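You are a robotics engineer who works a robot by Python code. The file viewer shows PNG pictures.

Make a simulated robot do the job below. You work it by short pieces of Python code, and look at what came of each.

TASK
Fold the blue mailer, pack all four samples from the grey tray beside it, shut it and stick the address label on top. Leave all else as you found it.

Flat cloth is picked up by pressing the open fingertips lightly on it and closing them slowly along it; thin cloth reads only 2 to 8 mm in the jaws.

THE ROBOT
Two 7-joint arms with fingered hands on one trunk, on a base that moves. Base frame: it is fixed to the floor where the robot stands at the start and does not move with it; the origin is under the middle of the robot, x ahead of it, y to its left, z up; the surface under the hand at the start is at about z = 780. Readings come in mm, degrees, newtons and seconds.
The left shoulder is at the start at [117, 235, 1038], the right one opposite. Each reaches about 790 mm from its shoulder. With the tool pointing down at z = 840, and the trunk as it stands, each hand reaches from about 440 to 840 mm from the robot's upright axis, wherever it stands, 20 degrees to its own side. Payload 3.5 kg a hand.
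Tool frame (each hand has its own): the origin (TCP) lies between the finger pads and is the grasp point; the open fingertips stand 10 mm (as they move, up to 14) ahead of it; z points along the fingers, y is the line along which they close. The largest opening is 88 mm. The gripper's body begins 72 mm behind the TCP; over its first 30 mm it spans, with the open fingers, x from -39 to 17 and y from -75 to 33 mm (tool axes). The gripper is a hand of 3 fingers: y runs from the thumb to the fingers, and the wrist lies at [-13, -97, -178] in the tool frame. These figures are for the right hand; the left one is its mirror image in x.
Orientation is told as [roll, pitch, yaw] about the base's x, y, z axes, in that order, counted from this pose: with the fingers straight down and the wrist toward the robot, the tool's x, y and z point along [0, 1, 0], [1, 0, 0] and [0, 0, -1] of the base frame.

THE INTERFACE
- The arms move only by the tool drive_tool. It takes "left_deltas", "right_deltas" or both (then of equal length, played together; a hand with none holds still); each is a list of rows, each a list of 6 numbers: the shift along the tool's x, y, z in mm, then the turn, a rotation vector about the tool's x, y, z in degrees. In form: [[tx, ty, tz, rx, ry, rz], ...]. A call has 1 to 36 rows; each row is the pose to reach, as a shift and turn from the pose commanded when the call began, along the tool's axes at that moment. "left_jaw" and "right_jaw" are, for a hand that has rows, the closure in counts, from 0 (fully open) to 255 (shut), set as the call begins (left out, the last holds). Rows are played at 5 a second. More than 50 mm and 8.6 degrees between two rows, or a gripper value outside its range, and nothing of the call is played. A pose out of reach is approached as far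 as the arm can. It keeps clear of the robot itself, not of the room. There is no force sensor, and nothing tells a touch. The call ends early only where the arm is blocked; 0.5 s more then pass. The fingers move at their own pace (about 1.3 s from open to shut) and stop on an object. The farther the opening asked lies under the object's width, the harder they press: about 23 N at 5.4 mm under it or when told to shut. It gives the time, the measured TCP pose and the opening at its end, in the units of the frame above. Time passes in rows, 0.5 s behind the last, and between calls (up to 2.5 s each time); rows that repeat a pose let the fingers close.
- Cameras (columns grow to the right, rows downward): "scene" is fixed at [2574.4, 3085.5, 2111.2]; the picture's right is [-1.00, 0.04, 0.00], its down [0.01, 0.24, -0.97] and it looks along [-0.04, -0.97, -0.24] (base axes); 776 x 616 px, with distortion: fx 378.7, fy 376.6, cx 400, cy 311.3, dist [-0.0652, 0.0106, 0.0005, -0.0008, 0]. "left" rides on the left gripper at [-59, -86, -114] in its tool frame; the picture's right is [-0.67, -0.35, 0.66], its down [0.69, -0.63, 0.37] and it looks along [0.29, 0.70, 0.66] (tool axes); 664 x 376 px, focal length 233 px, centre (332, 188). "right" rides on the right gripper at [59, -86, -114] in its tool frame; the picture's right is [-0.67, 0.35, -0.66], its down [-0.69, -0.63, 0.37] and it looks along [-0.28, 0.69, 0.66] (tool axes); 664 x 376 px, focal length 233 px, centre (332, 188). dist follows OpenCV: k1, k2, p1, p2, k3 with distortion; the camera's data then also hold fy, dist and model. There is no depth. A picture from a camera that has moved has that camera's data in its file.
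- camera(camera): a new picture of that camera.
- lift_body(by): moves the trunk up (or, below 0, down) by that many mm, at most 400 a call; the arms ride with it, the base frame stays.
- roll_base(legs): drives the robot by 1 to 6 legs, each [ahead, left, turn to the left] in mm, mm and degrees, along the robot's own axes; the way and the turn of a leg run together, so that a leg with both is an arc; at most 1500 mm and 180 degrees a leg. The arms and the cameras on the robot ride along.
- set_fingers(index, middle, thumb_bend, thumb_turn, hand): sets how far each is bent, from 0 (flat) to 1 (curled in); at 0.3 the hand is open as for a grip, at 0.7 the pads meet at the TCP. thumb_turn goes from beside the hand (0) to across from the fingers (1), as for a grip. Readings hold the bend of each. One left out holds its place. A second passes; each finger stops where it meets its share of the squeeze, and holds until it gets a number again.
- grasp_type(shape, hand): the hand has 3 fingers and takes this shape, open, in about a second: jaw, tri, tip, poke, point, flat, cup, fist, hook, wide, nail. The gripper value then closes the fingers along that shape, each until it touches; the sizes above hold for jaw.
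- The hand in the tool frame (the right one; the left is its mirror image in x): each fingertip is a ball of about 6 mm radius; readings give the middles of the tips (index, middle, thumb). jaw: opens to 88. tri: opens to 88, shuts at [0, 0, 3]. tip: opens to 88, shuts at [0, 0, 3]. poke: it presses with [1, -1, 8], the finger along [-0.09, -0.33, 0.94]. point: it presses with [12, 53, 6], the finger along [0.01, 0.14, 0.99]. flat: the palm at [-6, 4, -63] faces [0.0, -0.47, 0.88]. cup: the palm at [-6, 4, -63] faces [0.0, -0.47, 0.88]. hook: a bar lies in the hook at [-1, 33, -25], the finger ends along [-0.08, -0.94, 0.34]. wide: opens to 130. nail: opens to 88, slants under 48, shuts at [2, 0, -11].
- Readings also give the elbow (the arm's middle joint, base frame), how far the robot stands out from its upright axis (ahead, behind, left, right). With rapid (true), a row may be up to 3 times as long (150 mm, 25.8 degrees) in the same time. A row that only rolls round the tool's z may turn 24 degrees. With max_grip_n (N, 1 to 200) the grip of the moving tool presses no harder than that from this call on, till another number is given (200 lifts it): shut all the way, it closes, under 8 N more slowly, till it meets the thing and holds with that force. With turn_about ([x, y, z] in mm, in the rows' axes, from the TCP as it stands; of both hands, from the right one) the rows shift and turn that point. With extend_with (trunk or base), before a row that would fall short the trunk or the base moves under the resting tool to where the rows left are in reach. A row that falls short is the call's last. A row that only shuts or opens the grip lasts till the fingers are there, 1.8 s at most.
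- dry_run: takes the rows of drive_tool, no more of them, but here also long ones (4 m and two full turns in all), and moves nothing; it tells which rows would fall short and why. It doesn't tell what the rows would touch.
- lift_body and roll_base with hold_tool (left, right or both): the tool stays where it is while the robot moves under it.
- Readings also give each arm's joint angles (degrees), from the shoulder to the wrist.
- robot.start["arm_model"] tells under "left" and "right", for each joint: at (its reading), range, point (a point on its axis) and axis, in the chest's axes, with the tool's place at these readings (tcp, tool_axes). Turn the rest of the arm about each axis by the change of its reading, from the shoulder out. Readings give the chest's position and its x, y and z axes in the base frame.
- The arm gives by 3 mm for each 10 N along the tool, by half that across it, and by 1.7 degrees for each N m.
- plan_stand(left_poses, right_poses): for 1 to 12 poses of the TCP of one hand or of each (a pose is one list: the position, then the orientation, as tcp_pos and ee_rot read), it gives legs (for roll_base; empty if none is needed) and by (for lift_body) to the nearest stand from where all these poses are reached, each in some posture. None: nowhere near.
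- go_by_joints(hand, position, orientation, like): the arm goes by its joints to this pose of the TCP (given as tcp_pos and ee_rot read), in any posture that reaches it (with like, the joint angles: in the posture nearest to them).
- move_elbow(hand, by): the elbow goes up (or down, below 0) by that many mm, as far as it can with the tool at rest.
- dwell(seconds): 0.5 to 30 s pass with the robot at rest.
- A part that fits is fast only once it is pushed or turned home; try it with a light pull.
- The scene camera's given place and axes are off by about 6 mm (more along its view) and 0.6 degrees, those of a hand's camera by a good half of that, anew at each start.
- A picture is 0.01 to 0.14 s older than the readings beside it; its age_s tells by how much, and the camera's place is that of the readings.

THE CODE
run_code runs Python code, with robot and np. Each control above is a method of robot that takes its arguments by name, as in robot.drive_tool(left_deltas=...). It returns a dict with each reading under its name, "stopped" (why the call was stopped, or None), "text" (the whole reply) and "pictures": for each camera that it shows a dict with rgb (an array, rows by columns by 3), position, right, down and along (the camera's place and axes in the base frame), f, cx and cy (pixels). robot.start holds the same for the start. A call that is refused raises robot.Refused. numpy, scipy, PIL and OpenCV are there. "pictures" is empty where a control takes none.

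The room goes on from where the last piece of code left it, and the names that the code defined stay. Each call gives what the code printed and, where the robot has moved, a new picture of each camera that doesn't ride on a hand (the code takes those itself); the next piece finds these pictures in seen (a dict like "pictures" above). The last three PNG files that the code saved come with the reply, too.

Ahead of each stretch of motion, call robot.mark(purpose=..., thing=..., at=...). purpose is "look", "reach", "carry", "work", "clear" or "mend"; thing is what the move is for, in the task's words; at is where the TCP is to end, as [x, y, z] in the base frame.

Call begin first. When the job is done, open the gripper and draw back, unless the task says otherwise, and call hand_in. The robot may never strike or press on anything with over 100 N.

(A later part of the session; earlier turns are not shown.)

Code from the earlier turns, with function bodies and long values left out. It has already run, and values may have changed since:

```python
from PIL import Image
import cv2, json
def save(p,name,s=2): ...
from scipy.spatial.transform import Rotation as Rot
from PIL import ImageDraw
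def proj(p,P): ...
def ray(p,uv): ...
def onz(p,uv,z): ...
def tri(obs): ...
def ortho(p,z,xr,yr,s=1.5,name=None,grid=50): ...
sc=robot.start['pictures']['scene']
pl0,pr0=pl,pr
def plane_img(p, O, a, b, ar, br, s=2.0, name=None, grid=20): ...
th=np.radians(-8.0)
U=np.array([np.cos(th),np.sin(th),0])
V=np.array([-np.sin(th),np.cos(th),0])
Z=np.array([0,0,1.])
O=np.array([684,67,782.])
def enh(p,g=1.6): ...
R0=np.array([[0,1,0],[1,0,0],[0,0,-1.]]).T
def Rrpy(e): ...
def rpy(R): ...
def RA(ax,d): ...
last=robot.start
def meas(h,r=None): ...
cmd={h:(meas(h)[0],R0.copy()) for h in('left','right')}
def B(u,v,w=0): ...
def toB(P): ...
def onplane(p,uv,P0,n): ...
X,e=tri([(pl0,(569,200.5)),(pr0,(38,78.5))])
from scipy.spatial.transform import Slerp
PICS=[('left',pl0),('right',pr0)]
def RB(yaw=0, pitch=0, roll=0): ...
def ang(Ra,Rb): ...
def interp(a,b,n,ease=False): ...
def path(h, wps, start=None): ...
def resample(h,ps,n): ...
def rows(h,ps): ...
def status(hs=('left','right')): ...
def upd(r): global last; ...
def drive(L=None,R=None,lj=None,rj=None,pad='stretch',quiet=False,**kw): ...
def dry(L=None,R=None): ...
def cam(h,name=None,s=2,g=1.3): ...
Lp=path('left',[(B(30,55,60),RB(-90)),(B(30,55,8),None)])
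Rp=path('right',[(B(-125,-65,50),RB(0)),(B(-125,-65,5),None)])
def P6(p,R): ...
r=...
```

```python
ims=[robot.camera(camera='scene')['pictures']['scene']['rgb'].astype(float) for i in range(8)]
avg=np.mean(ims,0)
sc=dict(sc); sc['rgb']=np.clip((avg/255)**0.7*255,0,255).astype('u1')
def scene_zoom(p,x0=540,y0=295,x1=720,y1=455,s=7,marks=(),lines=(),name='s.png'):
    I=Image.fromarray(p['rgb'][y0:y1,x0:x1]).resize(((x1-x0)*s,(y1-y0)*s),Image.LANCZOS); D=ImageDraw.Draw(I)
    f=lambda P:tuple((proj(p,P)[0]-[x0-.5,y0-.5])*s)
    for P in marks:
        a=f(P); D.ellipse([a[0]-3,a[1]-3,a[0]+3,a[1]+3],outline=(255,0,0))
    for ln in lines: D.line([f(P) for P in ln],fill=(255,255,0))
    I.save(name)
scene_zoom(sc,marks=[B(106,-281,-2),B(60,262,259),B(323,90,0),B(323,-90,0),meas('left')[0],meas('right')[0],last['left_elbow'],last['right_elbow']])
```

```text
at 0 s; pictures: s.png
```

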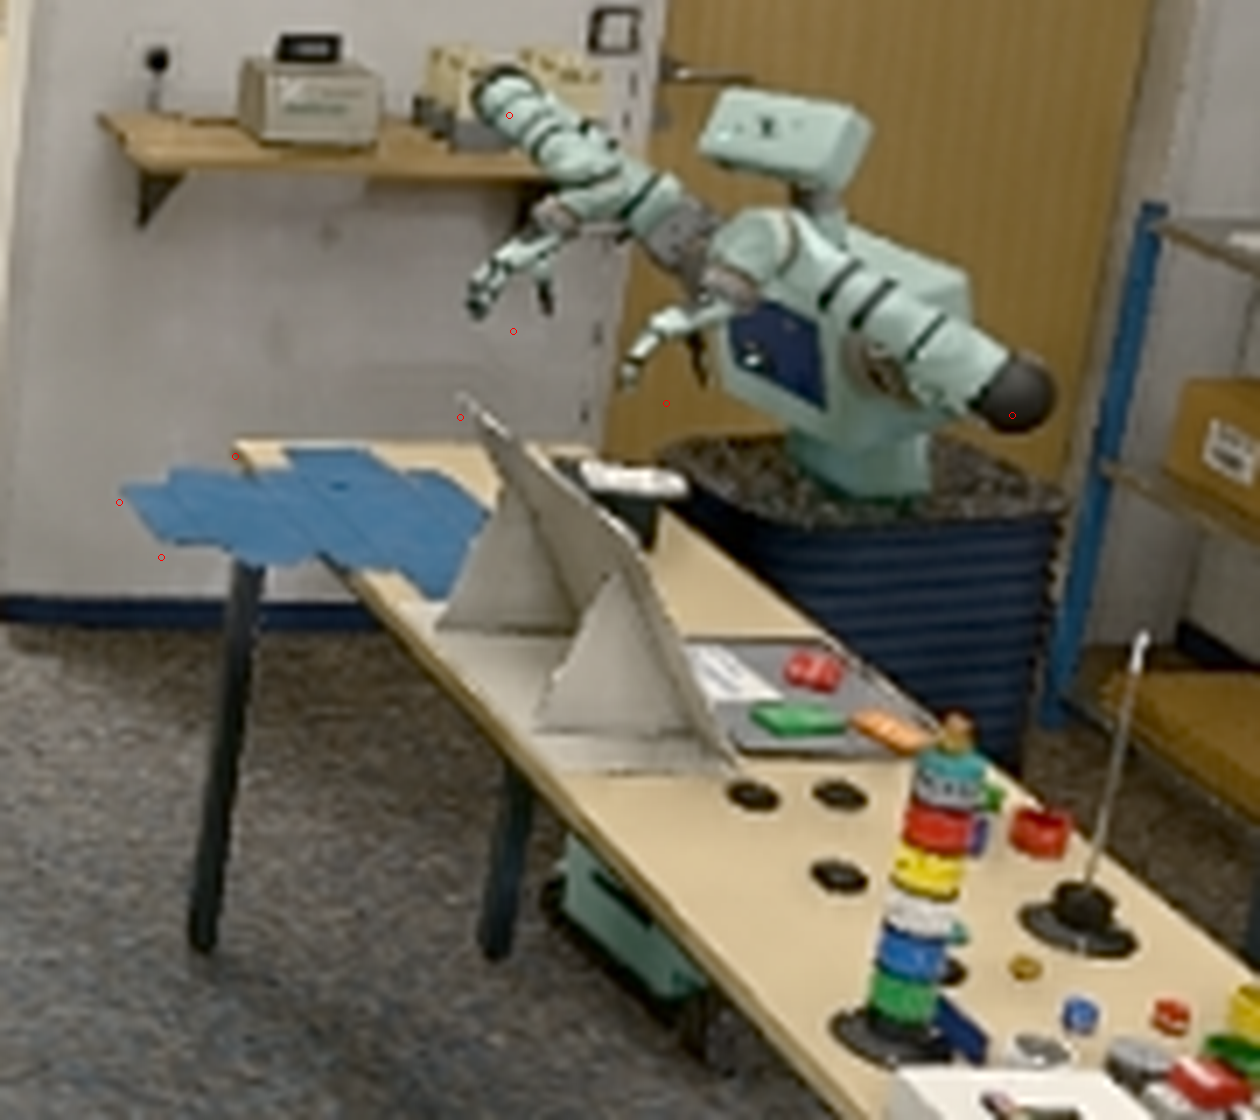

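```python
def fixsc(p):
    q=dict(p); q['cy']=p['cy']-2.4; q['cx']=p['cx']+0.3; return q
sc2=fixsc(sc)
zz=lambda x,y:(540-.5+x/7,295-.5+y/7)
for a in ((662,510),(820,630),(1000,770),(1260,965),(595,447),(236,442)): P=onz(sc2,zz(*a),780); print('table',P.round(),toB(P).round())
for z in (740,780,820):
    print(z,[onz(sc2,zz(*a),z).round().tolist() for a in ((660,455),(690,495),(790,530),(1065,505),(940,440),(720,435))])
print([onz(sc2,zz(*a),0).round().tolist() for a in ((205,950),(495,958),(710,1045),(550,915))])
```

```text
table [310.  57. 780.] [-369.  -62.   -2.]
table [353. 418. 780.] [-377.  302.   -2.]
table [397. 759. 780.] [-381.  645.   -2.]
table [ 435. 1133.  780.] [-395. 1021.   -2.]
table [ 261. -165.  780.] [-387. -289.   -2.]
table [ 758. -217.  780.] [ 112. -271.   -2.]
740 [[116.0, -226.0, 740.0], [169.0, -82.0, 740.0], [112.0, 44.0, 740.0], [-334.0, -8.0, 740.0], [-340.0, -253.0, 740.0], [-24.0, -295.0, 740.0]]
780 [[188.0, -130.0, 780.0], [239.0, 11.0, 780.0], [184.0, 132.0, 780.0], [-250.0, 82.0, 780.0], [-255.0, -155.0, 780.0], [52.0, -197.0, 780.0]]
820 [[259.0, -33.0, 820.0], [309.0, 103.0, 820.0], [256.0, 221.0, 820.0], [-165.0, 172.0, 820.0], [-170.0, -58.0, 820.0], [127.0, -98.0, 820.0]]
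[[720.0, -188.0, 0.0], [306.0, -133.0, 0.0], [131.0, 102.0, 0.0], [155.0, -239.0, 0.0]]
at 0 s; pictures: none, as the robot has not moved
```

```python
robot.mark(purpose='reach',thing='blue mailer',at=[501,288,930])
r=robot.lift_body(by=-110); upd(r); print(r['text'])
for h in cmd: cmd[h]=meas(h)
p1=cam('left','l.png');p2=cam('right','r.png')
```

```text
clock: 1.9
left_tcp_pos: [499.1, 288.0, 932.1]
left_ee_rot: [-0.1, -0.1, 0.1]
left_grip_width: 87.5
left_shape: jaw
left_bend: [0.3, 0.3, 0.3, 0.97]
left_fingertips: [[-4.5, 48.9, 2.1], [8.3, 49.8, 2.9], [0.3, -50.6, 0.5]]
left_joint angles: [96.7, 105.3, -24.7, 126.6, 133.1, -110.7, 89.6]
left_elbow: [249.7, 514.3, 989.7]
right_tcp_pos: [464.8, -87.0, 878.7]
right_ee_rot: [0.0, 2.0, 0.0]
right_grip_width: 87.9
right_shape: jaw
right_bend: [0.3, 0.3, 0.3, 0.97]
right_fingertips: [[5.5, 49.1, 2.0], [-9.0, 49.8, 3.0], [0.1, -50.3, 1.4]]
right_joint angles: [148.6, 69.7, -79.2, 135.3, -122.4, 108.5, -116.5]
right_elbow: [376.7, -387.8, 1073.1]
trunk travel left (down, up): [-15.0, 440.0]
robot x, y, heading: [-1.5, -2.1, 0.1]
stands out: [563.0, 250.0, 580.0, 447.0]
chest position: [117.8, 1.6, 904.7]
chest axes: [[0.8758, -0.0003, -0.4827], [0.0, 1.0, -0.0007], [0.4827, 0.0006, 0.8758]]
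at 2 s; pictures: scene, l.png, r.png
```

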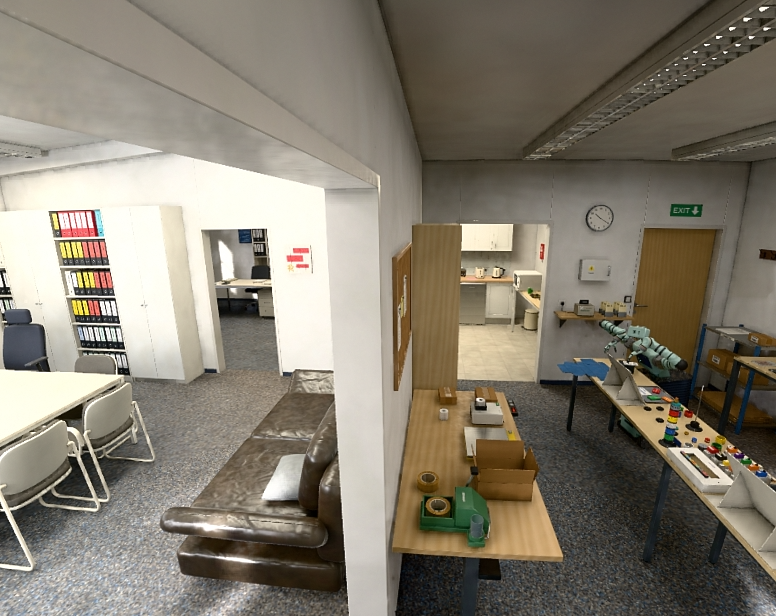

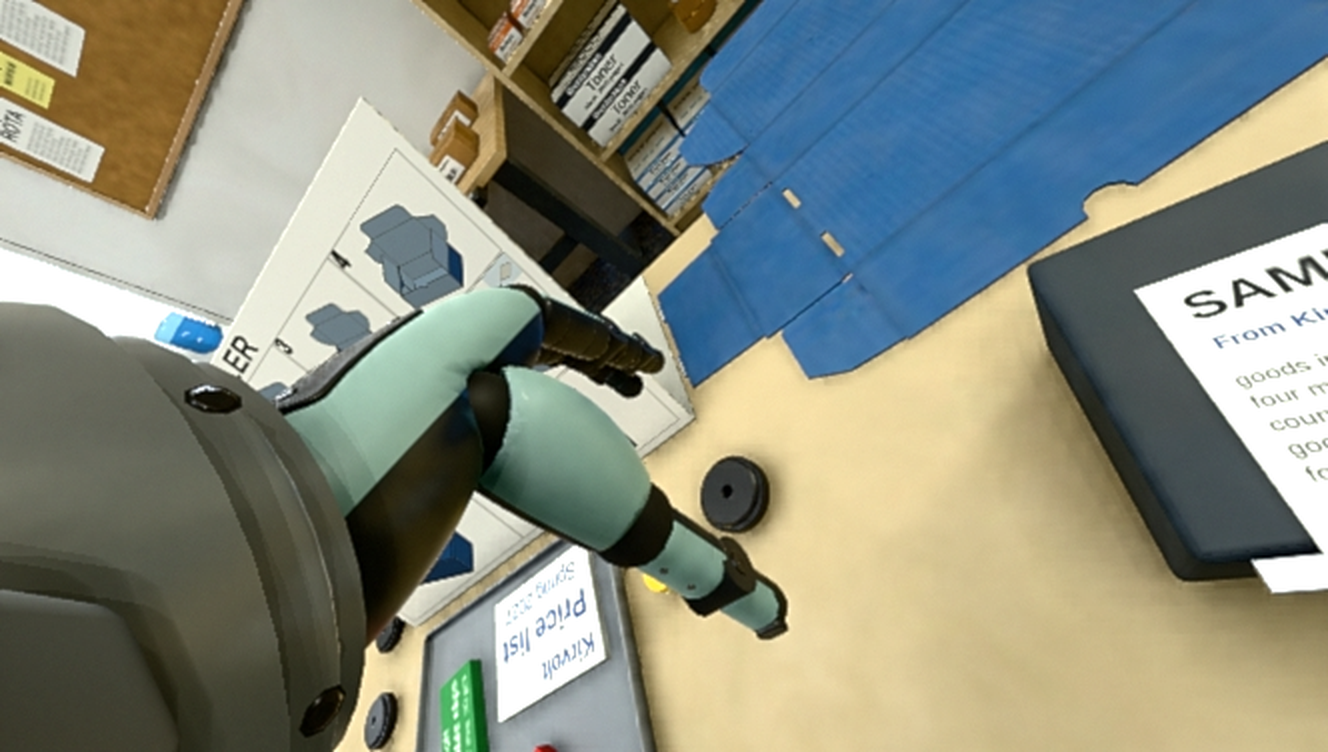

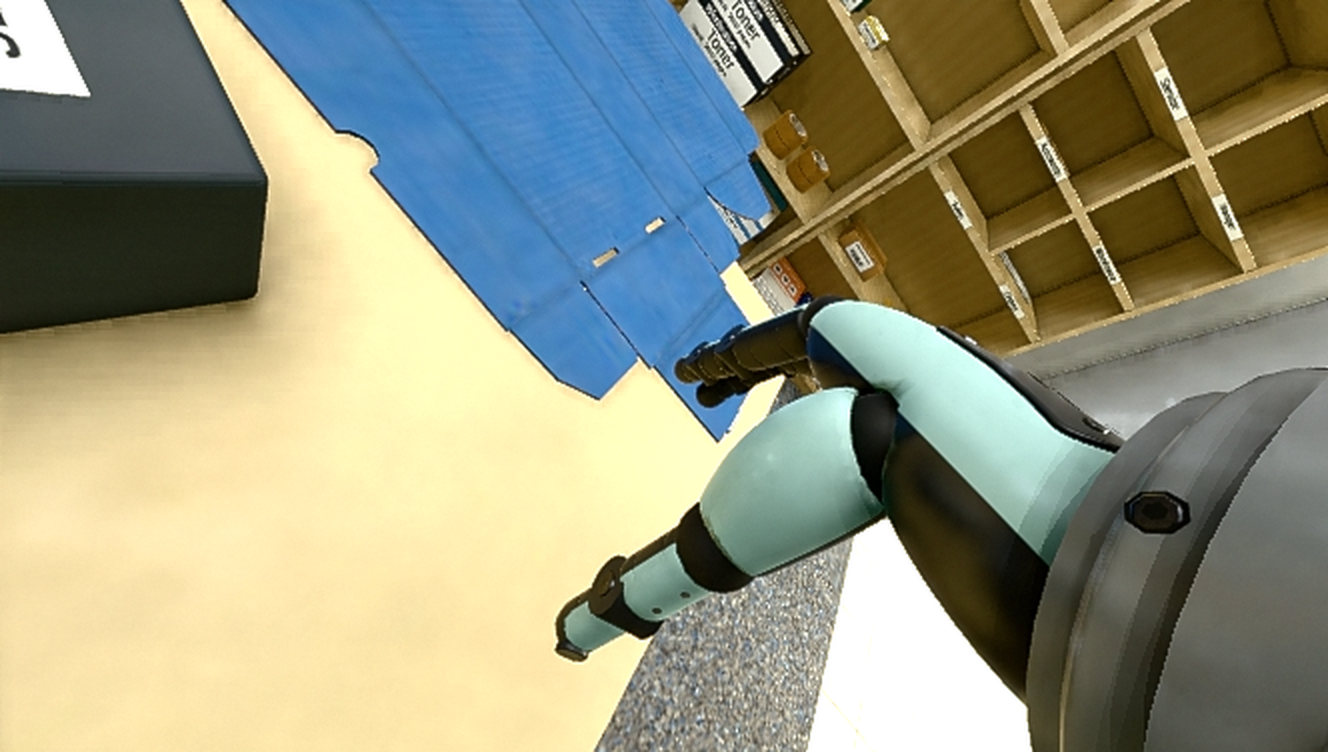

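```python
Lp=path('left',[(B(-90,125,130),RB(-35)),(B(25,50,45),RB(-88))])
r=dry(Lp)
if 'short' not in r['text']:
    robot.mark(purpose='reach',thing='blue mailer',at=B(25,50,7).tolist())
    drive(L=Lp)
    p3=cam('left','l.png');p4=cam('right','r.png')
    print(last['chest position'])
```

```text
every row is in reach
left fingertips at the last pose, as now bent (base frame): [[707.0, 64.0, 823.0], [721.0, 62.0, 822.0], [722.0, 162.0, 824.0]]
t 5.7
left B [28.3 49.7 45. ] err(B) [ 3.3 -0.3  0. ] aerr [ 0.1 -0.  -0. ] w 87.5 tips [[25.5, 0.7, 42.8], [38.3, 0.2, 42.0], [26.8, 100.3, 44.6]] q [111.0, 36.0, -27.0, 43.0, 134.0, -129.0, -17.0] elb [479.0, 276.0, 902.0]
[122.2, 0.9, 902.4]
at 6 s; pictures: scene, l.png, r.png
```

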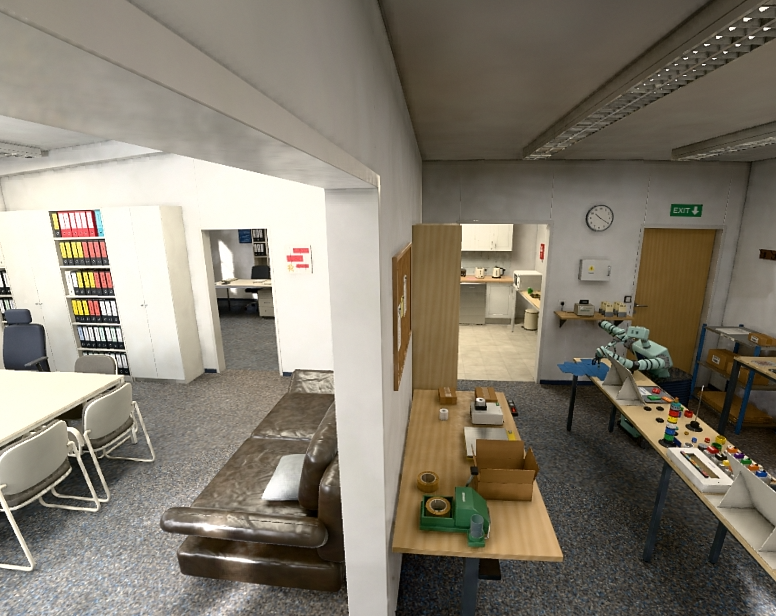

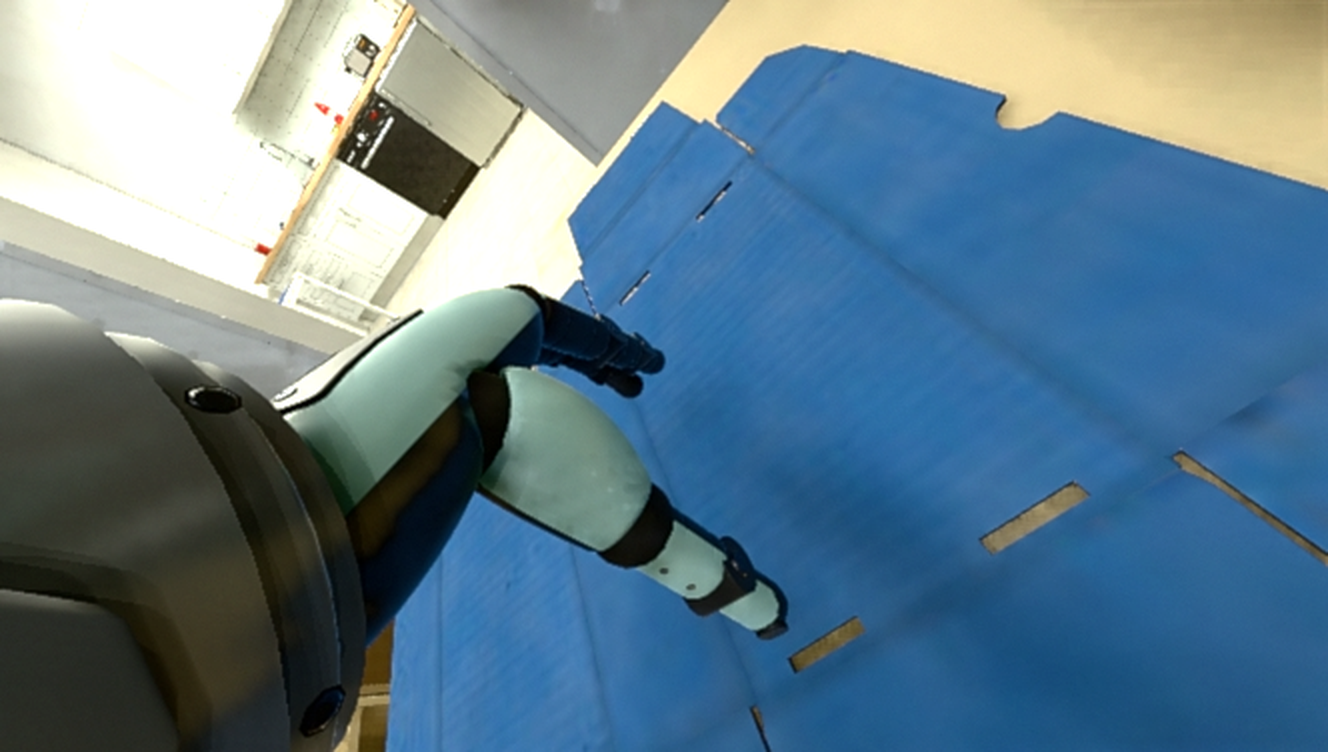

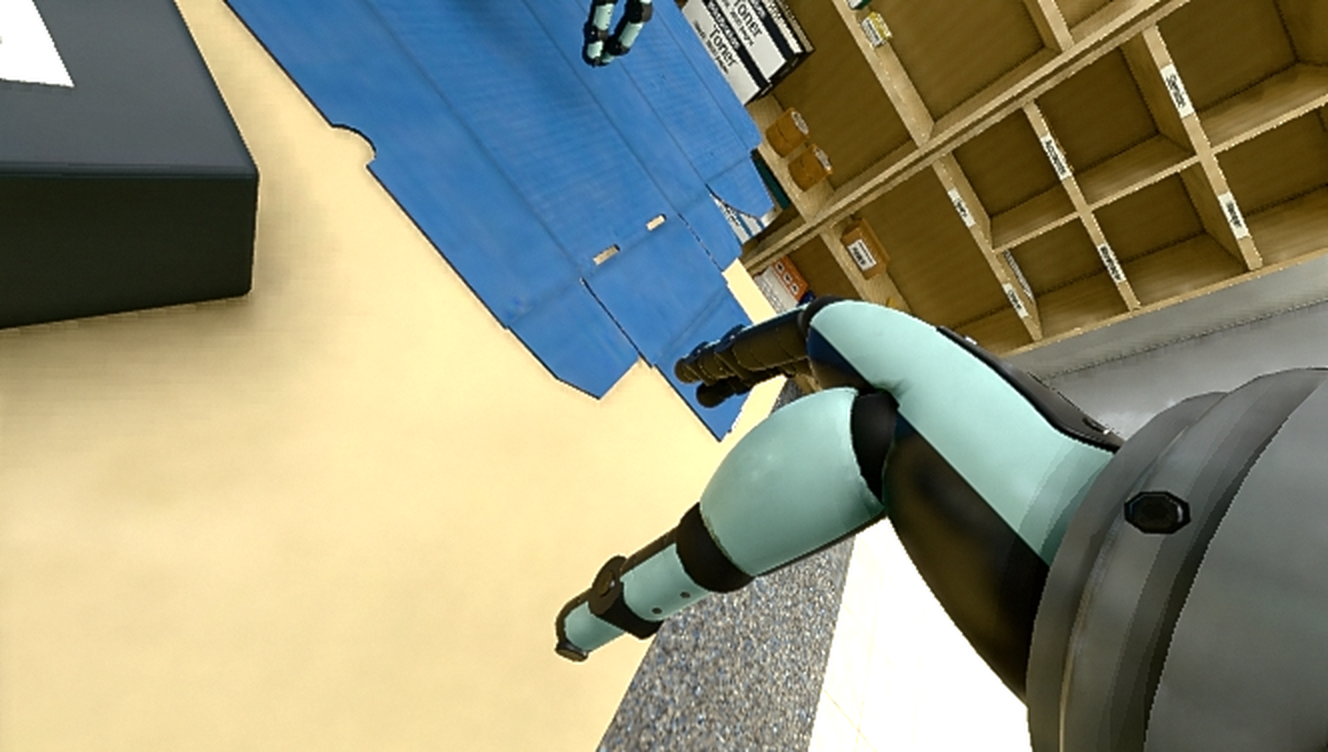

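```python
from scipy.optimize import least_squares
from scipy.ndimage import map_coordinates
cmd['left']=(meas('left')[0],cmd['left'][1])
segs=[]  # (p0,p1,outward normal) in u,v
def addseg(a,b,n):
    for s in (1,-1): segs.append((np.array([a[0],s*a[1]],float),np.array([b[0],s*b[1]],float),np.array([n[0],s*n[1]],float)))
addseg((-135,20),(-135,105),(-1,0)); addseg((-112,171),(-78,171),(0,1)); addseg((-63.5,190),(-61,250),(-1,0)); addseg((62,190),(59,250),(1,0))
addseg((76,171),(100,171),(0,1)); addseg((-18,255),(15,255),(0,1))
for u0 in (-37,34):
    addseg((u0-9,104),(u0+9,104),(0,1)); addseg((u0-9,110),(u0+9,110),(0,-1))
    addseg((u0-14,106),(u0-14,108),(1,0)); addseg((u0+14,106),(u0+14,108),(-1,0))
def blue(p):
    a=p['rgb'].astype(float); return a[...,2]-a[...,0]
CAL={'left':np.zeros(6),'right':np.zeros(6)}
def corr(p,c=None,e=None):
    c=CAL[p['hand']] if c is None else c
    if e is not None: c=c+e
    M=np.stack([p['right'],p['down'],p['along']],1); M=Rot.from_matrix(M).as_matrix()
    q=dict(p); q['position']=p['position']+M@c[:3]; M2=M@Rot.from_rotvec(np.radians(c[3:])).as_matrix()
    q['right'],q['down'],q['along']=M2.T; return q
def handmask(p):
    m=np.zeros((376,664),'u1')
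    pts=np.array([(0,140),(140,160),(200,140),(270,132),(345,175),(340,205),(320,215),(400,290),(405,325),(370,330),(240,265),(195,330),(185,376),(0,376)])
    if p['hand']=='right': pts[:,0]=668-pts[:,0]; pts[:,1]+=8
    cv2.fillPoly(m,[pts.astype('i4')],1); return m
def edges(p,q,segs,zt,rng=5):
    bl=blue(p); m=handmask(p); out=[]
    for k,(a,b,n) in enumerate(segs):
        N=max(2,int(np.linalg.norm(b-a)/5))
        for t in np.linspace(0,1,N):
            c=a+(b-a)*t; ds=np.linspace(-rng,rng,41)
            P=np.array([B(*(c+n*d),zt) for d in ds]); uv,z=proj(q,P)
            if z.min()<10 or uv.min()<2 or uv[:,0].max()>661 or uv[:,1].max()>373: continue
            if m[uv[:,1].astype(int),uv[:,0].astype(int)].any(): continue
            if np.linalg.norm(uv[0]-uv[-1])<3: continue
            pr=map_coordinates(bl,[uv[:,1]-.0,uv[:,0]-.0],order=1)
            hi=pr.max(); lo=pr.min()
            if hi<35 or lo>5: continue
            g=np.where((pr[:-1]>hi*0.35)&(pr[1:]<=hi*0.35))[0]
            if len(g)==0: continue
            i=g[np.argmin(abs(g-20))]; f=(pr[i]-hi*0.35)/(pr[i]-pr[i+1]); out.append((k,t,uv[i]+(uv[i+1]-uv[i])*f))
    return out
views=[pl0,pr0,p1,p2,p3,p4]
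x=np.zeros(12+1+6*len(views)+2*len(segs))
def unpack(x): return {'left':x[:6],'right':x[6:12]},x[12],x[13:13+6*len(views)].reshape(-1,6),x[13+6*len(views):].reshape(-1,2)
for it in range(3):
    c,zt,e,so=unpack(x)
    sg=[(a+n*o[0],b+n*o[1],n) for (a,b,n),o in zip(segs,so)]
    obs=[edges(p,corr(p,c[p['hand']],e[i]),sg,zt,5 if it==0 else 3) for i,p in enumerate(views)]
    def res(x):
        c,zt,e,so=unpack(x); R=[]
        for i,p in enumerate(views):
            q=corr(p,c[p['hand']],e[i]); ob=obs[i]
            k=np.array([o[0] for o in ob]); t=np.array([o[1] for o in ob]); uv=np.array([o[2] for o in ob])
            d=((uv[:,0]-332)/q['f'])[:,None]*q['right']+((uv[:,1]-188)/q['f'])[:,None]*q['down']+q['along']
            lam=(O[2]+zt-q['position'][2])/d[:,2]; P=q['position']+d*lam[:,None]-O
            pb=np.stack([P@U,P@V],1)
            A=np.array([segs[j][0] for j in k]);Bb=np.array([segs[j][1] for j in k]);Nn=np.array([segs[j][2] for j in k])
            r=((pb-(A+(Bb-A)*t[:,None]))*Nn).sum(1)-(so[k,0]*(1-t)+so[k,1]*t)
            R.append(r/(lam/233*1.0))
        R+= [x[:12]/np.tile([2.5,2.5,2.5,.3,.3,.3],2),[zt/5],(e/[.3,.3,.3,.06,.06,.06]).ravel(),so.ravel()/5,(so[:,0]-so[:,1])/1.0]
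        return np.concatenate(R)
    s=least_squares(res,x,loss='soft_l1'); x=s.x
    c,zt,e,so=unpack(x); print([len(o) for o in obs],np.round(c['left'],2),np.round(c['right'],2),round(zt,2),np.std(s.fun[:sum(len(o) for o in obs)]))
cov=np.linalg.inv(s.jac.T@s.jac); print(np.sqrt(np.diag(cov))[:13].round(2))
for (a,b,n),o in zip(segs,so): print((a+n*o[0]).round(1),(b+n*o[1]).round(1))
CAL={k:v.copy() for k,v in c.items()}
```

```text
[108, 113, 81, 47, 59, 56] [-0.6   3.29 -1.56  0.14  0.03 -0.04] [-1.31 -2.4  -0.64 -0.12 -0.1  -0.19] -2.57 0.20376647437800702
[73, 85, 62, 52, 71, 52] [-0.89  3.05 -1.36  0.09  0.12 -0.02] [-1.15 -2.14 -0.4  -0.11 -0.14 -0.2 ] -2.75 0.18552212897601927
[73, 85, 63, 52, 71, 52] [-0.93  3.07 -1.36  0.09  0.12 -0.03] [-1.12 -2.12 -0.36 -0.11 -0.15 -0.2 ] -2.76 0.18304055026242527
[1.53 1.3  1.63 0.17 0.18 0.16 1.77 1.6  1.7  0.2  0.2  0.17 2.29]
[-135.9   20. ] [-135.9  105. ]
[-135.9  -20. ] [-136. -105.]
[-112.   172.8] [-78.  172.8]
[-112.  -172.1] [ -78. -172.]
[-64.9 190. ] [-62.5 250. ]
[ -64.6 -190. ] [ -62.1 -250. ]
[ 61.5 190. ] [ 58.5 250. ]
[  60.2 -190. ] [  57.3 -250. ]
[ 76.  172.1] [100.  172.2]
[  76.  -171.1] [ 100.  -171.2]
[-18.  253.8] [ 15.  253.8]
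[ -18.  -253.8] [  15.  -253.8]
[-46.  105.2] [-28.  105.1]
[ -46.  -103.9] [ -28.  -103.9]
[-46.  110.4] [-28.  110.4]
[ -46.  -109.9] [ -28.  -109.8]
[-50.1 106. ] [-50.2 108. ]
[ -50.7 -106. ] [ -50.5 -108. ]
[-22.3 106. ] [-22.2 108. ]
[ -22.9 -106. ] [ -22.8 -108. ]
[ 25.  104.9] [ 43.  104.8]
[  25.  -103.6] [  43.  -103.8]
[ 25.  110.2] [ 43.  110.1]
[  25. -110.] [  43.  -109.9]
[ 20.2 106. ] [ 20.2 108. ]
[  20.2 -106. ] [  20.3 -108. ]
[ 47.7 106. ] [ 47.8 108. ]
[  47.3 -106. ] [  47.4 -108. ]
at 6 s; pictures: none, as the robot has not moved
```

```python
robot.mark(purpose='reach',thing='blue mailer',at=B(28,50,5).tolist())
r=robot.move_elbow(hand='left',by=110); upd(r); status(['left']); print(r['stopped'])
Rl=RB(-88,-1.3)
drive(L=path('left',[(B(28,50,12),Rl,17),(B(28,50,6),Rl,3)]))
print(last['left_bend'],last['left_fingertips'])
```

```text
left B [28.6 50.  44.7] err(B) [ 0.4  0.3 -0.3] aerr [0.1 0.1 0. ] w 87.5 tips [[25.8, 0.9, 42.5], [38.7, 0.5, 41.7], [27.2, 100.6, 44.3]] q [123.0, 46.0, -75.0, 43.0, 162.0, -105.0, -36.0] elb [467.0, 301.0, 961.0]
None
STOPPED stopped in row 4 (right hand): the arm was blocked (arm near the robot's body); the commanded pose is now the measured one
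clock: 8.1
left_tcp_pos: [718.5, 113.2, 796.0]
left_ee_rot: [-0.4, 1.1, -96.0]
left_grip_width: 87.5
left_shape: jaw
left_bend: [0.3, 0.3, 0.3, 0.97]
left_fingertips: [[-4.5, 48.9, 2.1], [8.3, 49.8, 2.9], [0.3, -50.6, 0.5]]
left_joint angles: [119.4, 46.3, -71.2, 46.5, 156.6, -102.5, -36.1]
left_elbow: [470.1, 305.9, 939.1]
right_tcp_pos: [466.8, -88.7, 877.9]
right_ee_rot: [0.1, 2.2, 0.0]
right_grip_width: 87.9
right_shape: jaw
right_bend: [0.3, 0.3, 0.3, 0.97]
right_fingertips: [[5.5, 49.1, 2.0], [-9.0, 49.8, 3.0], [0.1, -50.3, 1.4]]
right_joint angles: [149.0, 69.8, -79.1, 135.3, -122.2, 108.7, -116.7]
right_elbow: [379.7, -388.5, 1068.8]
left joints allow a turn about the tool's z of: [10.0, -190.0]
trunk travel left (down, up): [-16.0, 439.0]
robot x, y, heading: [-1.4, -2.1, 0.1]
stands out: [801.0, 250.0, 370.0, 448.0]
chest position: [122.5, 0.2, 902.9]
chest axes: [[0.8726, 0.0, -0.4884], [0.0, 1.0, 0.0001], [0.4884, -0.0001, 0.8726]]
stopped in row 4 (right hand): the arm was blocked (arm near the robot's body); the commanded pose is now the measured one
t 8.1
left B [27.7 50.6 14. ] err(B) [-0.3  0.6  8. ] aerr [-0.2  0.4  0. ] w 87.5 tips [[24.9, 1.6, 11.0], [37.7, 1.1, 10.1], [26.3, 101.1, 14.5]] q [119.0, 46.0, -71.0, 46.0, 157.0, -102.0, -36.0] elb [470.0, 306.0, 939.0]
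[0.3, 0.3, 0.3, 0.97] [[-4.5, 48.9, 2.1], [8.3, 49.8, 2.9], [0.3, -50.6, 0.5]]
at 8 s; pictures: scene
```

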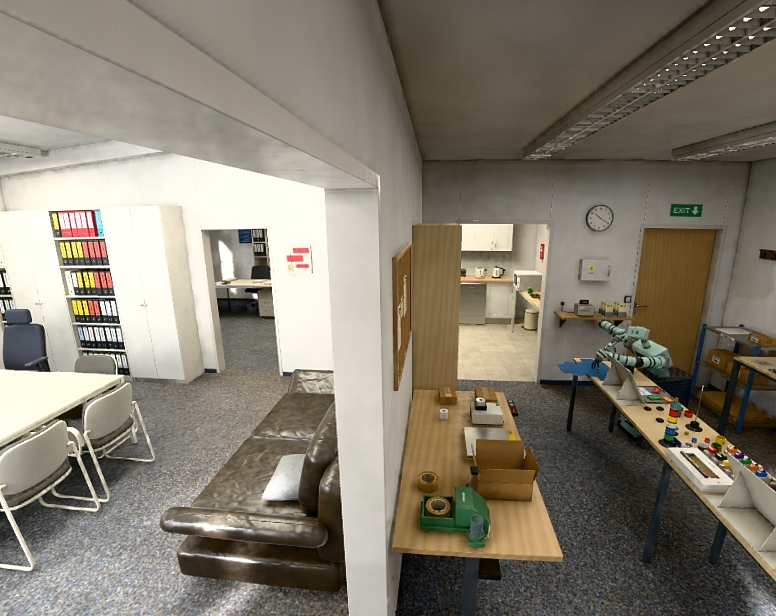

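```python
def sync(hs=('left','right')):
    for h in hs: cmd[h]=meas(h)
sync()
AM=robot.start['arm_model']
def chest(): return np.array(last['chest position'],float),np.array(last['chest axes'],float).T
def fk(h,q,ch=None):
    m=AM[h]; cp,cR=ch or chest(); R=np.eye(3); t=np.zeros(3); pts=[]; axs=[]
    for i in range(7):
        a=np.array(m['axis'][i]); a=a/np.linalg.norm(a); p=np.array(m['point'][i])
        pts.append(cp+cR@(R@p+t)); axs.append(cR@R@a)
        Ri=Rot.from_rotvec(a*np.radians(q[i]-m['at'][i])).as_matrix()
        t=t+R@(p-Ri@p); R=R@Ri
    return cp+cR@(R@np.array(m['tcp'])+t),cR@R@np.array(m['tool_axes']).T,np.array(pts),np.array(axs)
for h in('left','right'):
    p,R,pts,axs=fk(h,last[h+'_joint angles']); print(p-meas(h)[0],ang(R,meas(h)[1]),pts.round())
def ik(h,p,R,q0,ch=None,it=60):
    q=np.array(q0,float); lim=np.array(AM[h]['range'])
    for k in range(it):
        P,Rc,pts,axs=fk(h,q,ch)
        e=np.r_[(p-P),Rot.from_matrix(R@Rc.T).as_rotvec()*300]
        if np.linalg.norm(e)<0.3: break
        J=np.r_[np.cross(axs,P-pts).T,axs.T*300]
        w=np.ones(7)
        for _ in range(2):
            Jw=J*w; dq=np.degrees(w*(Jw.T@np.linalg.solve(Jw@Jw.T+100*np.eye(6),e)))
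            bad=((q<=lim[:,0]+2.01)&(dq<0))|((q>=lim[:,1]-2.01)&(dq>0)); w[bad]=0
            if not bad.any(): break
        dq*=min(1,20/max(abs(dq).max(),1e-9)); q=np.clip(q+dq,lim[:,0]+2,lim[:,1]-2)
    return q,np.linalg.norm(e),pts
def family(h,p,R,n=40,ch=None):
    lim=np.array(AM[h]['range']); rg=np.random.default_rng(0); out=[]
    for i in range(n):
        q,e,pts=ik(h,p,R,rg.uniform(lim[:,0],lim[:,1]),ch)
        if e<1: out.append((pts[3][2],q.round(),pts[3].round()))
    out.sort(key=lambda a:(np.sign(a[1][5]),a[0]))
    for o in out: print(o[1],o[2])
print('left hold shifted'); family('left',B(28,-75,6),RB(-88),60)
print('left hold shifted -60'); family('left',B(28,-75,6),RB(-60),60)
```

```text
[-2.883157   -2.02694272  6.25597466] 0.27058179429017687 [[154. 172. 886.]
 [183. 231. 902.]
 [267. 262. 913.]
 [474. 306. 940.]
 [567. 290. 954.]
 [739. 203. 982.]
 [735. 171. 937.]]
[-1.83699811 -0.55061585  3.07681746] 0.2723998017441464 [[ 154. -174.  886.]
 [ 180. -230.  912.]
 [ 237. -285.  956.]
 [ 383. -389. 1069.]
 [ 396. -295. 1079.]
 [ 374. -102. 1062.]
 [ 406. -102. 1017.]]
left hold shifted
[ 107.    8.   10.   44.   93. -137.  -12.] [472. 157. 850.]
[ 108.    5.   18.   44.   87. -141.  -12.] [468. 145. 850.]
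[ 108.    4.   21.   44.   85. -142.  -12.] [467. 141. 851.]
[ 109.    2.   28.   44.   79. -145.  -13.] [464. 131. 853.]
[ 108.   20.  -21.   44.  115. -119.  -16.] [482. 203. 867.]
[ 108.   21.  -22.   45.  115. -118.  -17.] [482. 204. 867.]
[126.  34. -84.  45. 159. -87. -37.] [482. 237. 951.]
[127.  34. -87.  45. 162. -86. -39.] [481. 236. 956.]
[127.  34. -87.  45. 162. -86. -39.] [481. 236. 956.]
[127.  34. -87.  45. 162. -86. -39.] [481. 237. 956.]
[127.  34. -87.  45. 162. -85. -39.] [481. 237. 956.]
[ 145.   -1.  144.   45.  -53. -109.  -67.] [438.  89. 987.]
[ 145.   -1.  145.   45.  -54. -109.  -67.] [438.  89. 988.]
[ 140.   30. -126.   45. -161.  -78.  -56.] [ 468.  209. 1004.]
[ 140.   30. -127.   45. -160.  -78.  -57.] [ 467.  207. 1005.]
[ 143.   27. -138.   45. -148.  -79.  -61.] [ 463.  194. 1014.]
[108.   6.  16.  44. 162. 140.  61.] [469. 149. 850.]
[108.   6.  16.  44. 162. 140.  61.] [469. 149. 850.]
[ 107.   16.  -10.   44. -161.  125.   78.] [479. 188. 857.]
[114.  -4.  48.  45. 121. 148.  41.] [456. 106. 866.]
[ 109.   23.  -28.   44. -137.  115.   86.] [483. 210. 873.]
[ 110.   23.  -29.   45. -135.  114.   87.] [483. 212. 874.]
[120.  -8.  68.  45. 102. 145.  35.] [448.  86. 886.]
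[122.  -9.  72.  45.  99. 144.  35.] [447.  83. 891.]
[122.  -9.  73.  45.  99. 144.  35.] [447.  83. 891.]
[122.  -9.  74.  45.  98. 144.  35.] [446.  83. 892.]
[ 114.   28.  -47.   45. -114.  104.   91.] [485. 227. 896.]
[ 114.   29.  -47.   45. -113.  104.   91.] [485. 228. 897.]
[ 116.   30.  -54.   45. -105.  100.   93.] [485. 232. 907.]
[128. -10.  90.  45.  88. 137.  34.] [442.  75. 913.]
[118.  32. -61.  45. -97.  97.  93.] [485. 235. 916.]
[123.  34. -77.  45. -79.  89.  93.] [483. 238. 941.]
[ 132.   34. -102.   45.  -52.   81.   88.] [477. 230. 976.]
[143.  -3. 138.  45.  61. 113.  41.] [437.  83. 979.]
[ 143.   27. -137.   45.  -13.   79.   75.] [ 463.  195. 1013.]
left hold shifted -60
[  98.    4.   10.   67.   78. -132.   12.] [455. 152. 796.]
[  98.    3.   12.   67.   77. -133.   12.] [454. 148. 796.]
[  98.    2.   13.   67.   75. -134.   11.] [453. 143. 796.]
[  97.    6.    7.   67.   80. -130.   13.] [458. 160. 796.]
[  99.   -1.   18.   67.   71. -136.   10.] [449. 130. 797.]
[ 100.   -4.   23.   67.   67. -138.    8.] [445. 118. 800.]
[ 100.   25.  -24.   67.   99. -107.   13.] [477. 237. 828.]
[ 102.   29.  -31.   67.  103. -101.   12.] [479. 251. 842.]
[132.  44. -97.  68. 142. -57. -11.] [469. 280. 989.]
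[133.  44. -99.  68. 144. -56. -12.] [468. 279. 994.]
[ 134.   44. -100.   68.  145.  -55.  -13.] [467. 278. 996.]
[154. -10. 144.  67. -55. -90. -64.] [ 396.   42. 1011.]
[154. -10. 145.  67. -55. -90. -64.] [ 396.   42. 1012.]
[154. -10. 145.  67. -55. -89. -64.] [ 396.   43. 1012.]
[ 139.   43. -110.   68.  155.  -51.  -19.] [ 462.  268. 1016.]
[ 142.   41. -116.   68.  162.  -49.  -24.] [ 458.  260. 1027.]
[ 153.   33. -141.   67. -161.  -45.  -47.] [ 440.  213. 1065.]
[ 153.   32. -142.   67. -161.  -45.  -47.] [ 440.  213. 1065.]
[ 154.   31. -144.   67. -157.  -45.  -50.] [ 438.  207. 1068.]
[ 98.   4.  10.  67. 162. 132.  96.] [456. 153. 796.]
[  99.   21.  -16.   67. -160.  113.  119.] [473. 221. 816.]
[106. -13.  43.  67. 121. 140.  69.] [429.  76. 820.]
[ 100.   24.  -22.   67. -151.  108.  124.] [476. 234. 826.]
[109. -15.  50.  67. 115. 139.  67.] [425.  65. 829.]
[110. -16.  53.  68. 113. 138.  65.] [422.  59. 835.]
[113. -18.  60.  68. 109. 136.  63.] [419.  51. 844.]
[ 103.   30.  -34.   67. -137.   99.  130.] [480. 255. 847.]
[114. -19.  62.  68. 107. 135.  63.] [417.  48. 848.]
[ 104.   31.  -36.   67. -134.   97.  132.] [480. 260. 853.]
[ 106.   35.  -44.   67. -125.   91.  135.] [481. 270. 869.]
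[151. -13. 136.  67.  76.  96.  61.] [395.  33. 993.]
[ 146.   39. -123.   68.  -33.   47.  126.] [ 454.  248. 1040.]
[ 154.   31. -145.   67.    1.   46.  106.] [ 438.  205. 1069.]
at 8 s; pictures: none, as the robot has not moved
```

```python
def drive(L=None,R=None,lj=None,rj=None,pad='stretch',quiet=False,**kw):
    ps={'left':L,'right':R}; ps={h:list(p) for h,p in ps.items() if p}
    n=max(len(p) for p in ps.values())
    for h in ps:
        ps[h]=resample(h,ps[h],n) if pad=='stretch' else ps[h]+[ps[h][-1]]*(n-len(ps[h]))
    for i in range(0,n,36):
        a=dict(kw)
        for h in ps: a[h+'_deltas']=rows(h,ps[h][i:i+36])
        if lj is not None: a['left_jaw']=int(lj)
        if rj is not None: a['right_jaw']=int(rj)
        r=robot.drive_tool(**a); upd(r)
        for h in ps: cmd[h]=ps[h][i:i+36][-1]
        ex={k:v for k,v in r.items() if k not in robot.start and k!='text'}
        if ex: print(ex)
        if r['stopped']:
            print('STOPPED',r['stopped']); 
            sync(); break
    if not quiet: print('t',last['clock']); status(list(ps))
    return r
Rl=RB(-70,-1.3)
Lp=path('left',[(B(31,50,12),Rl,17),(B(31,50,7),Rl,3)])
Rp=path('right',[(B(-125,-185,45),RB(5))])
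r=dry(Lp,Rp)
if 'short' not in r['text']:
    robot.mark(purpose='reach',thing='blue mailer',at=B(31,50,6).tolist())
    drive(L=Lp,R=Rp); print(last['left_bend'],last['left_fingertips'])
```

```text
every row is in reach
left fingertips at the last pose, as now bent (base frame): [[726.0, 62.0, 786.0], [740.0, 64.0, 785.0], [711.0, 160.0, 789.0]]
right fingertips at the last pose, as now bent (base frame): [[583.0, -96.0, 825.0], [584.0, -110.0, 824.0], [484.0, -96.0, 826.0]]
{"left joints allow a turn about the tool's z of": [30.0, -170.0], "right joints allow a turn about the tool's z of": [320.0, -50.0]}
t 10.3
left B [29.8 47.7 10.8] err(B) [-1.2 -2.3  3.8] aerr [-0.9 -0.7  0.1] w 87.5 tips [[42.4, 0.3, 8.4], [54.8, 3.8, 7.7], [12.7, 95.3, 10.6]] q [114.0, 53.0, -65.0, 62.0, 139.0, -86.0, -20.0] elb [459.0, 343.0, 929.0]
right B [-125.  -186.1   43.1] err(B) [-0.  -1.1 -1.9] aerr [ 0.   0.  -0.1] w 87.9 tips [[-76.6, -176.4, 41.1], [-74.6, -190.8, 40.1], [-175.1, -190.3, 41.7]] q [140.0, 69.0, -87.0, 131.0, -135.0, 102.0, -115.0] elb [397.0, -391.0, 1039.0]
[0.3, 0.3, 0.3, 0.97] [[-4.5, 48.9, 2.1], [8.3, 49.8, 2.9], [0.3, -50.6, 0.5]]
at 10 s; pictures: scene
```

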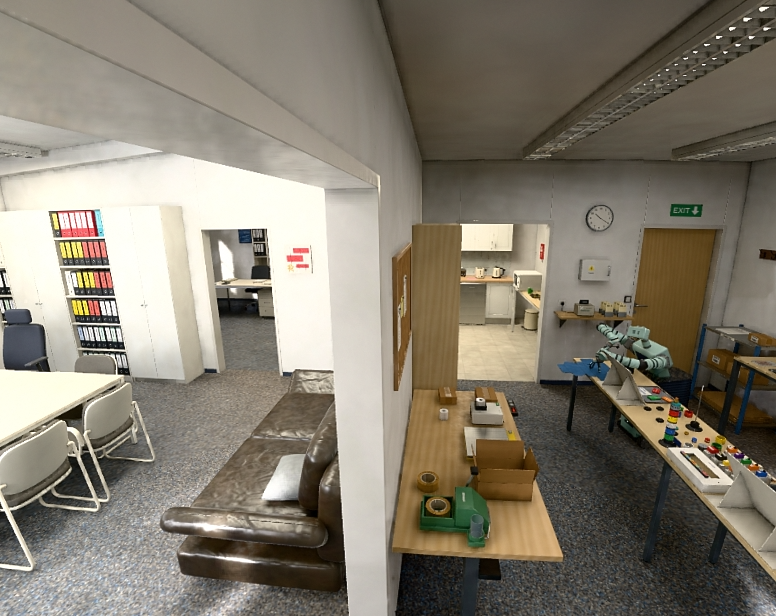

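```python
p5=cam('left','l.png');p6=cam('right','r.png')
def calib(views,zprior=(0,5)):
    global CAL
    x=np.zeros(12+1+6*len(views)+2*len(segs)); x[:6]=CAL['left'];x[6:12]=CAL['right'];x[12]=-2.7
    def unpack(x): return {'left':x[:6],'right':x[6:12]},x[12],x[13:13+6*len(views)].reshape(-1,6),x[13+6*len(views):].reshape(-1,2)
    for it in range(3):
        c,zt,e,so=unpack(x)
        sg=[(a+n*o[0],b+n*o[1],n) for (a,b,n),o in zip(segs,so)]
        obs=[edges(p,corr(p,c[p['hand']],e[i]),sg,zt,5 if it==0 else 3) for i,p in enumerate(views)]
        def res(x):
            c,zt,e,so=unpack(x); R=[]
            for i,p in enumerate(views):
                q=corr(p,c[p['hand']],e[i]); ob=obs[i]
                if not ob: continue
                k=np.array([o[0] for o in ob]); t=np.array([o[1] for o in ob]); uv=np.array([o[2] for o in ob])
                d=((uv[:,0]-332)/q['f'])[:,None]*q['right']+((uv[:,1]-188)/q['f'])[:,None]*q['down']+q['along']
                lam=(O[2]+zt-q['position'][2])/d[:,2]; P=q['position']+d*lam[:,None]-O
                pb=np.stack([P@U,P@V],1)
                A=np.array([segs[j][0] for j in k]);Bb=np.array([segs[j][1] for j in k]);Nn=np.array([segs[j][2] for j in k])
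                r=((pb-(A+(Bb-A)*t[:,None]))*Nn).sum(1)-(so[k,0]*(1-t)+so[k,1]*t)
                R.append(r/(lam/233*0.6))
            R+= [x[:12]/np.tile([2.5,2.5,2.5,.3,.3,.3],2),[(zt-zprior[0])/zprior[1]],(e/[.3,.3,.3,.06,.06,.06]).ravel(),so.ravel()/5,(so[:,0]-so[:,1])/1.0]
            return np.concatenate(R)
        s=least_squares(res,x,loss='soft_l1'); x=s.x
    c,zt,e,so=unpack(x); print([len(o) for o in obs],np.round(c['left'],2),np.round(c['right'],2),round(zt,2),np.std(s.fun[:sum(len(o) for o in obs)]),s.cost)
    return {k:v.copy() for k,v in c.items()},so
views=[pl0,pr0,p1,p2,p3,p4,p5,p6]
calib(views); c1,so=calib(views,(0.5,0.5))
# fingertips seen by own camera
for p,h in((p5,'left'),(p6,'right')):
    P,R=p['tcp']
    for c in (np.zeros(6),CAL[h],c1[h]):
        print(h,[proj(corr(p,c),P+R@np.array(t))[0].round(1).tolist() for t in last[h+'_fingertips']])
Image.fromarray(np.hstack([enh(p5,2)['rgb'][150:340,280:420],enh(p6,2)['rgb'][150:340,260:400]])).resize((1400,950),Image.BICUBIC).save('s.png')
```

```text
[71, 86, 63, 52, 70, 52, 27, 43] [-0.26  1.39 -1.66  0.1  -0.04  0.06] [-2.3  -5.   -0.43 -0.3   0.03 -0.17] -0.76 0.30439872867249756 34.69757900845543
[71, 86, 63, 52, 70, 52, 27, 42] [-0.96  0.97 -2.39  0.1  -0.04  0.05] [-1.54 -5.44 -1.13 -0.3   0.03 -0.17] 0.44 0.3045796144563536 34.48404187421111
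left [[322.4, 180.5], [312.4, 191.1], [377.5, 306.5]]
left [[323.1, 177.1], [313.2, 187.7], [378.2, 299.5]]
left [[323.9, 179.8], [314.0, 190.3], [378.7, 302.7]]
right [[341.2, 177.5], [352.3, 189.9], [285.7, 301.9]]
right [[343.3, 179.8], [354.2, 192.1], [288.3, 305.0]]
right [[343.0, 183.2], [353.9, 195.3], [288.8, 309.8]]
at 10 s; pictures: l.png, r.png, s.png
```

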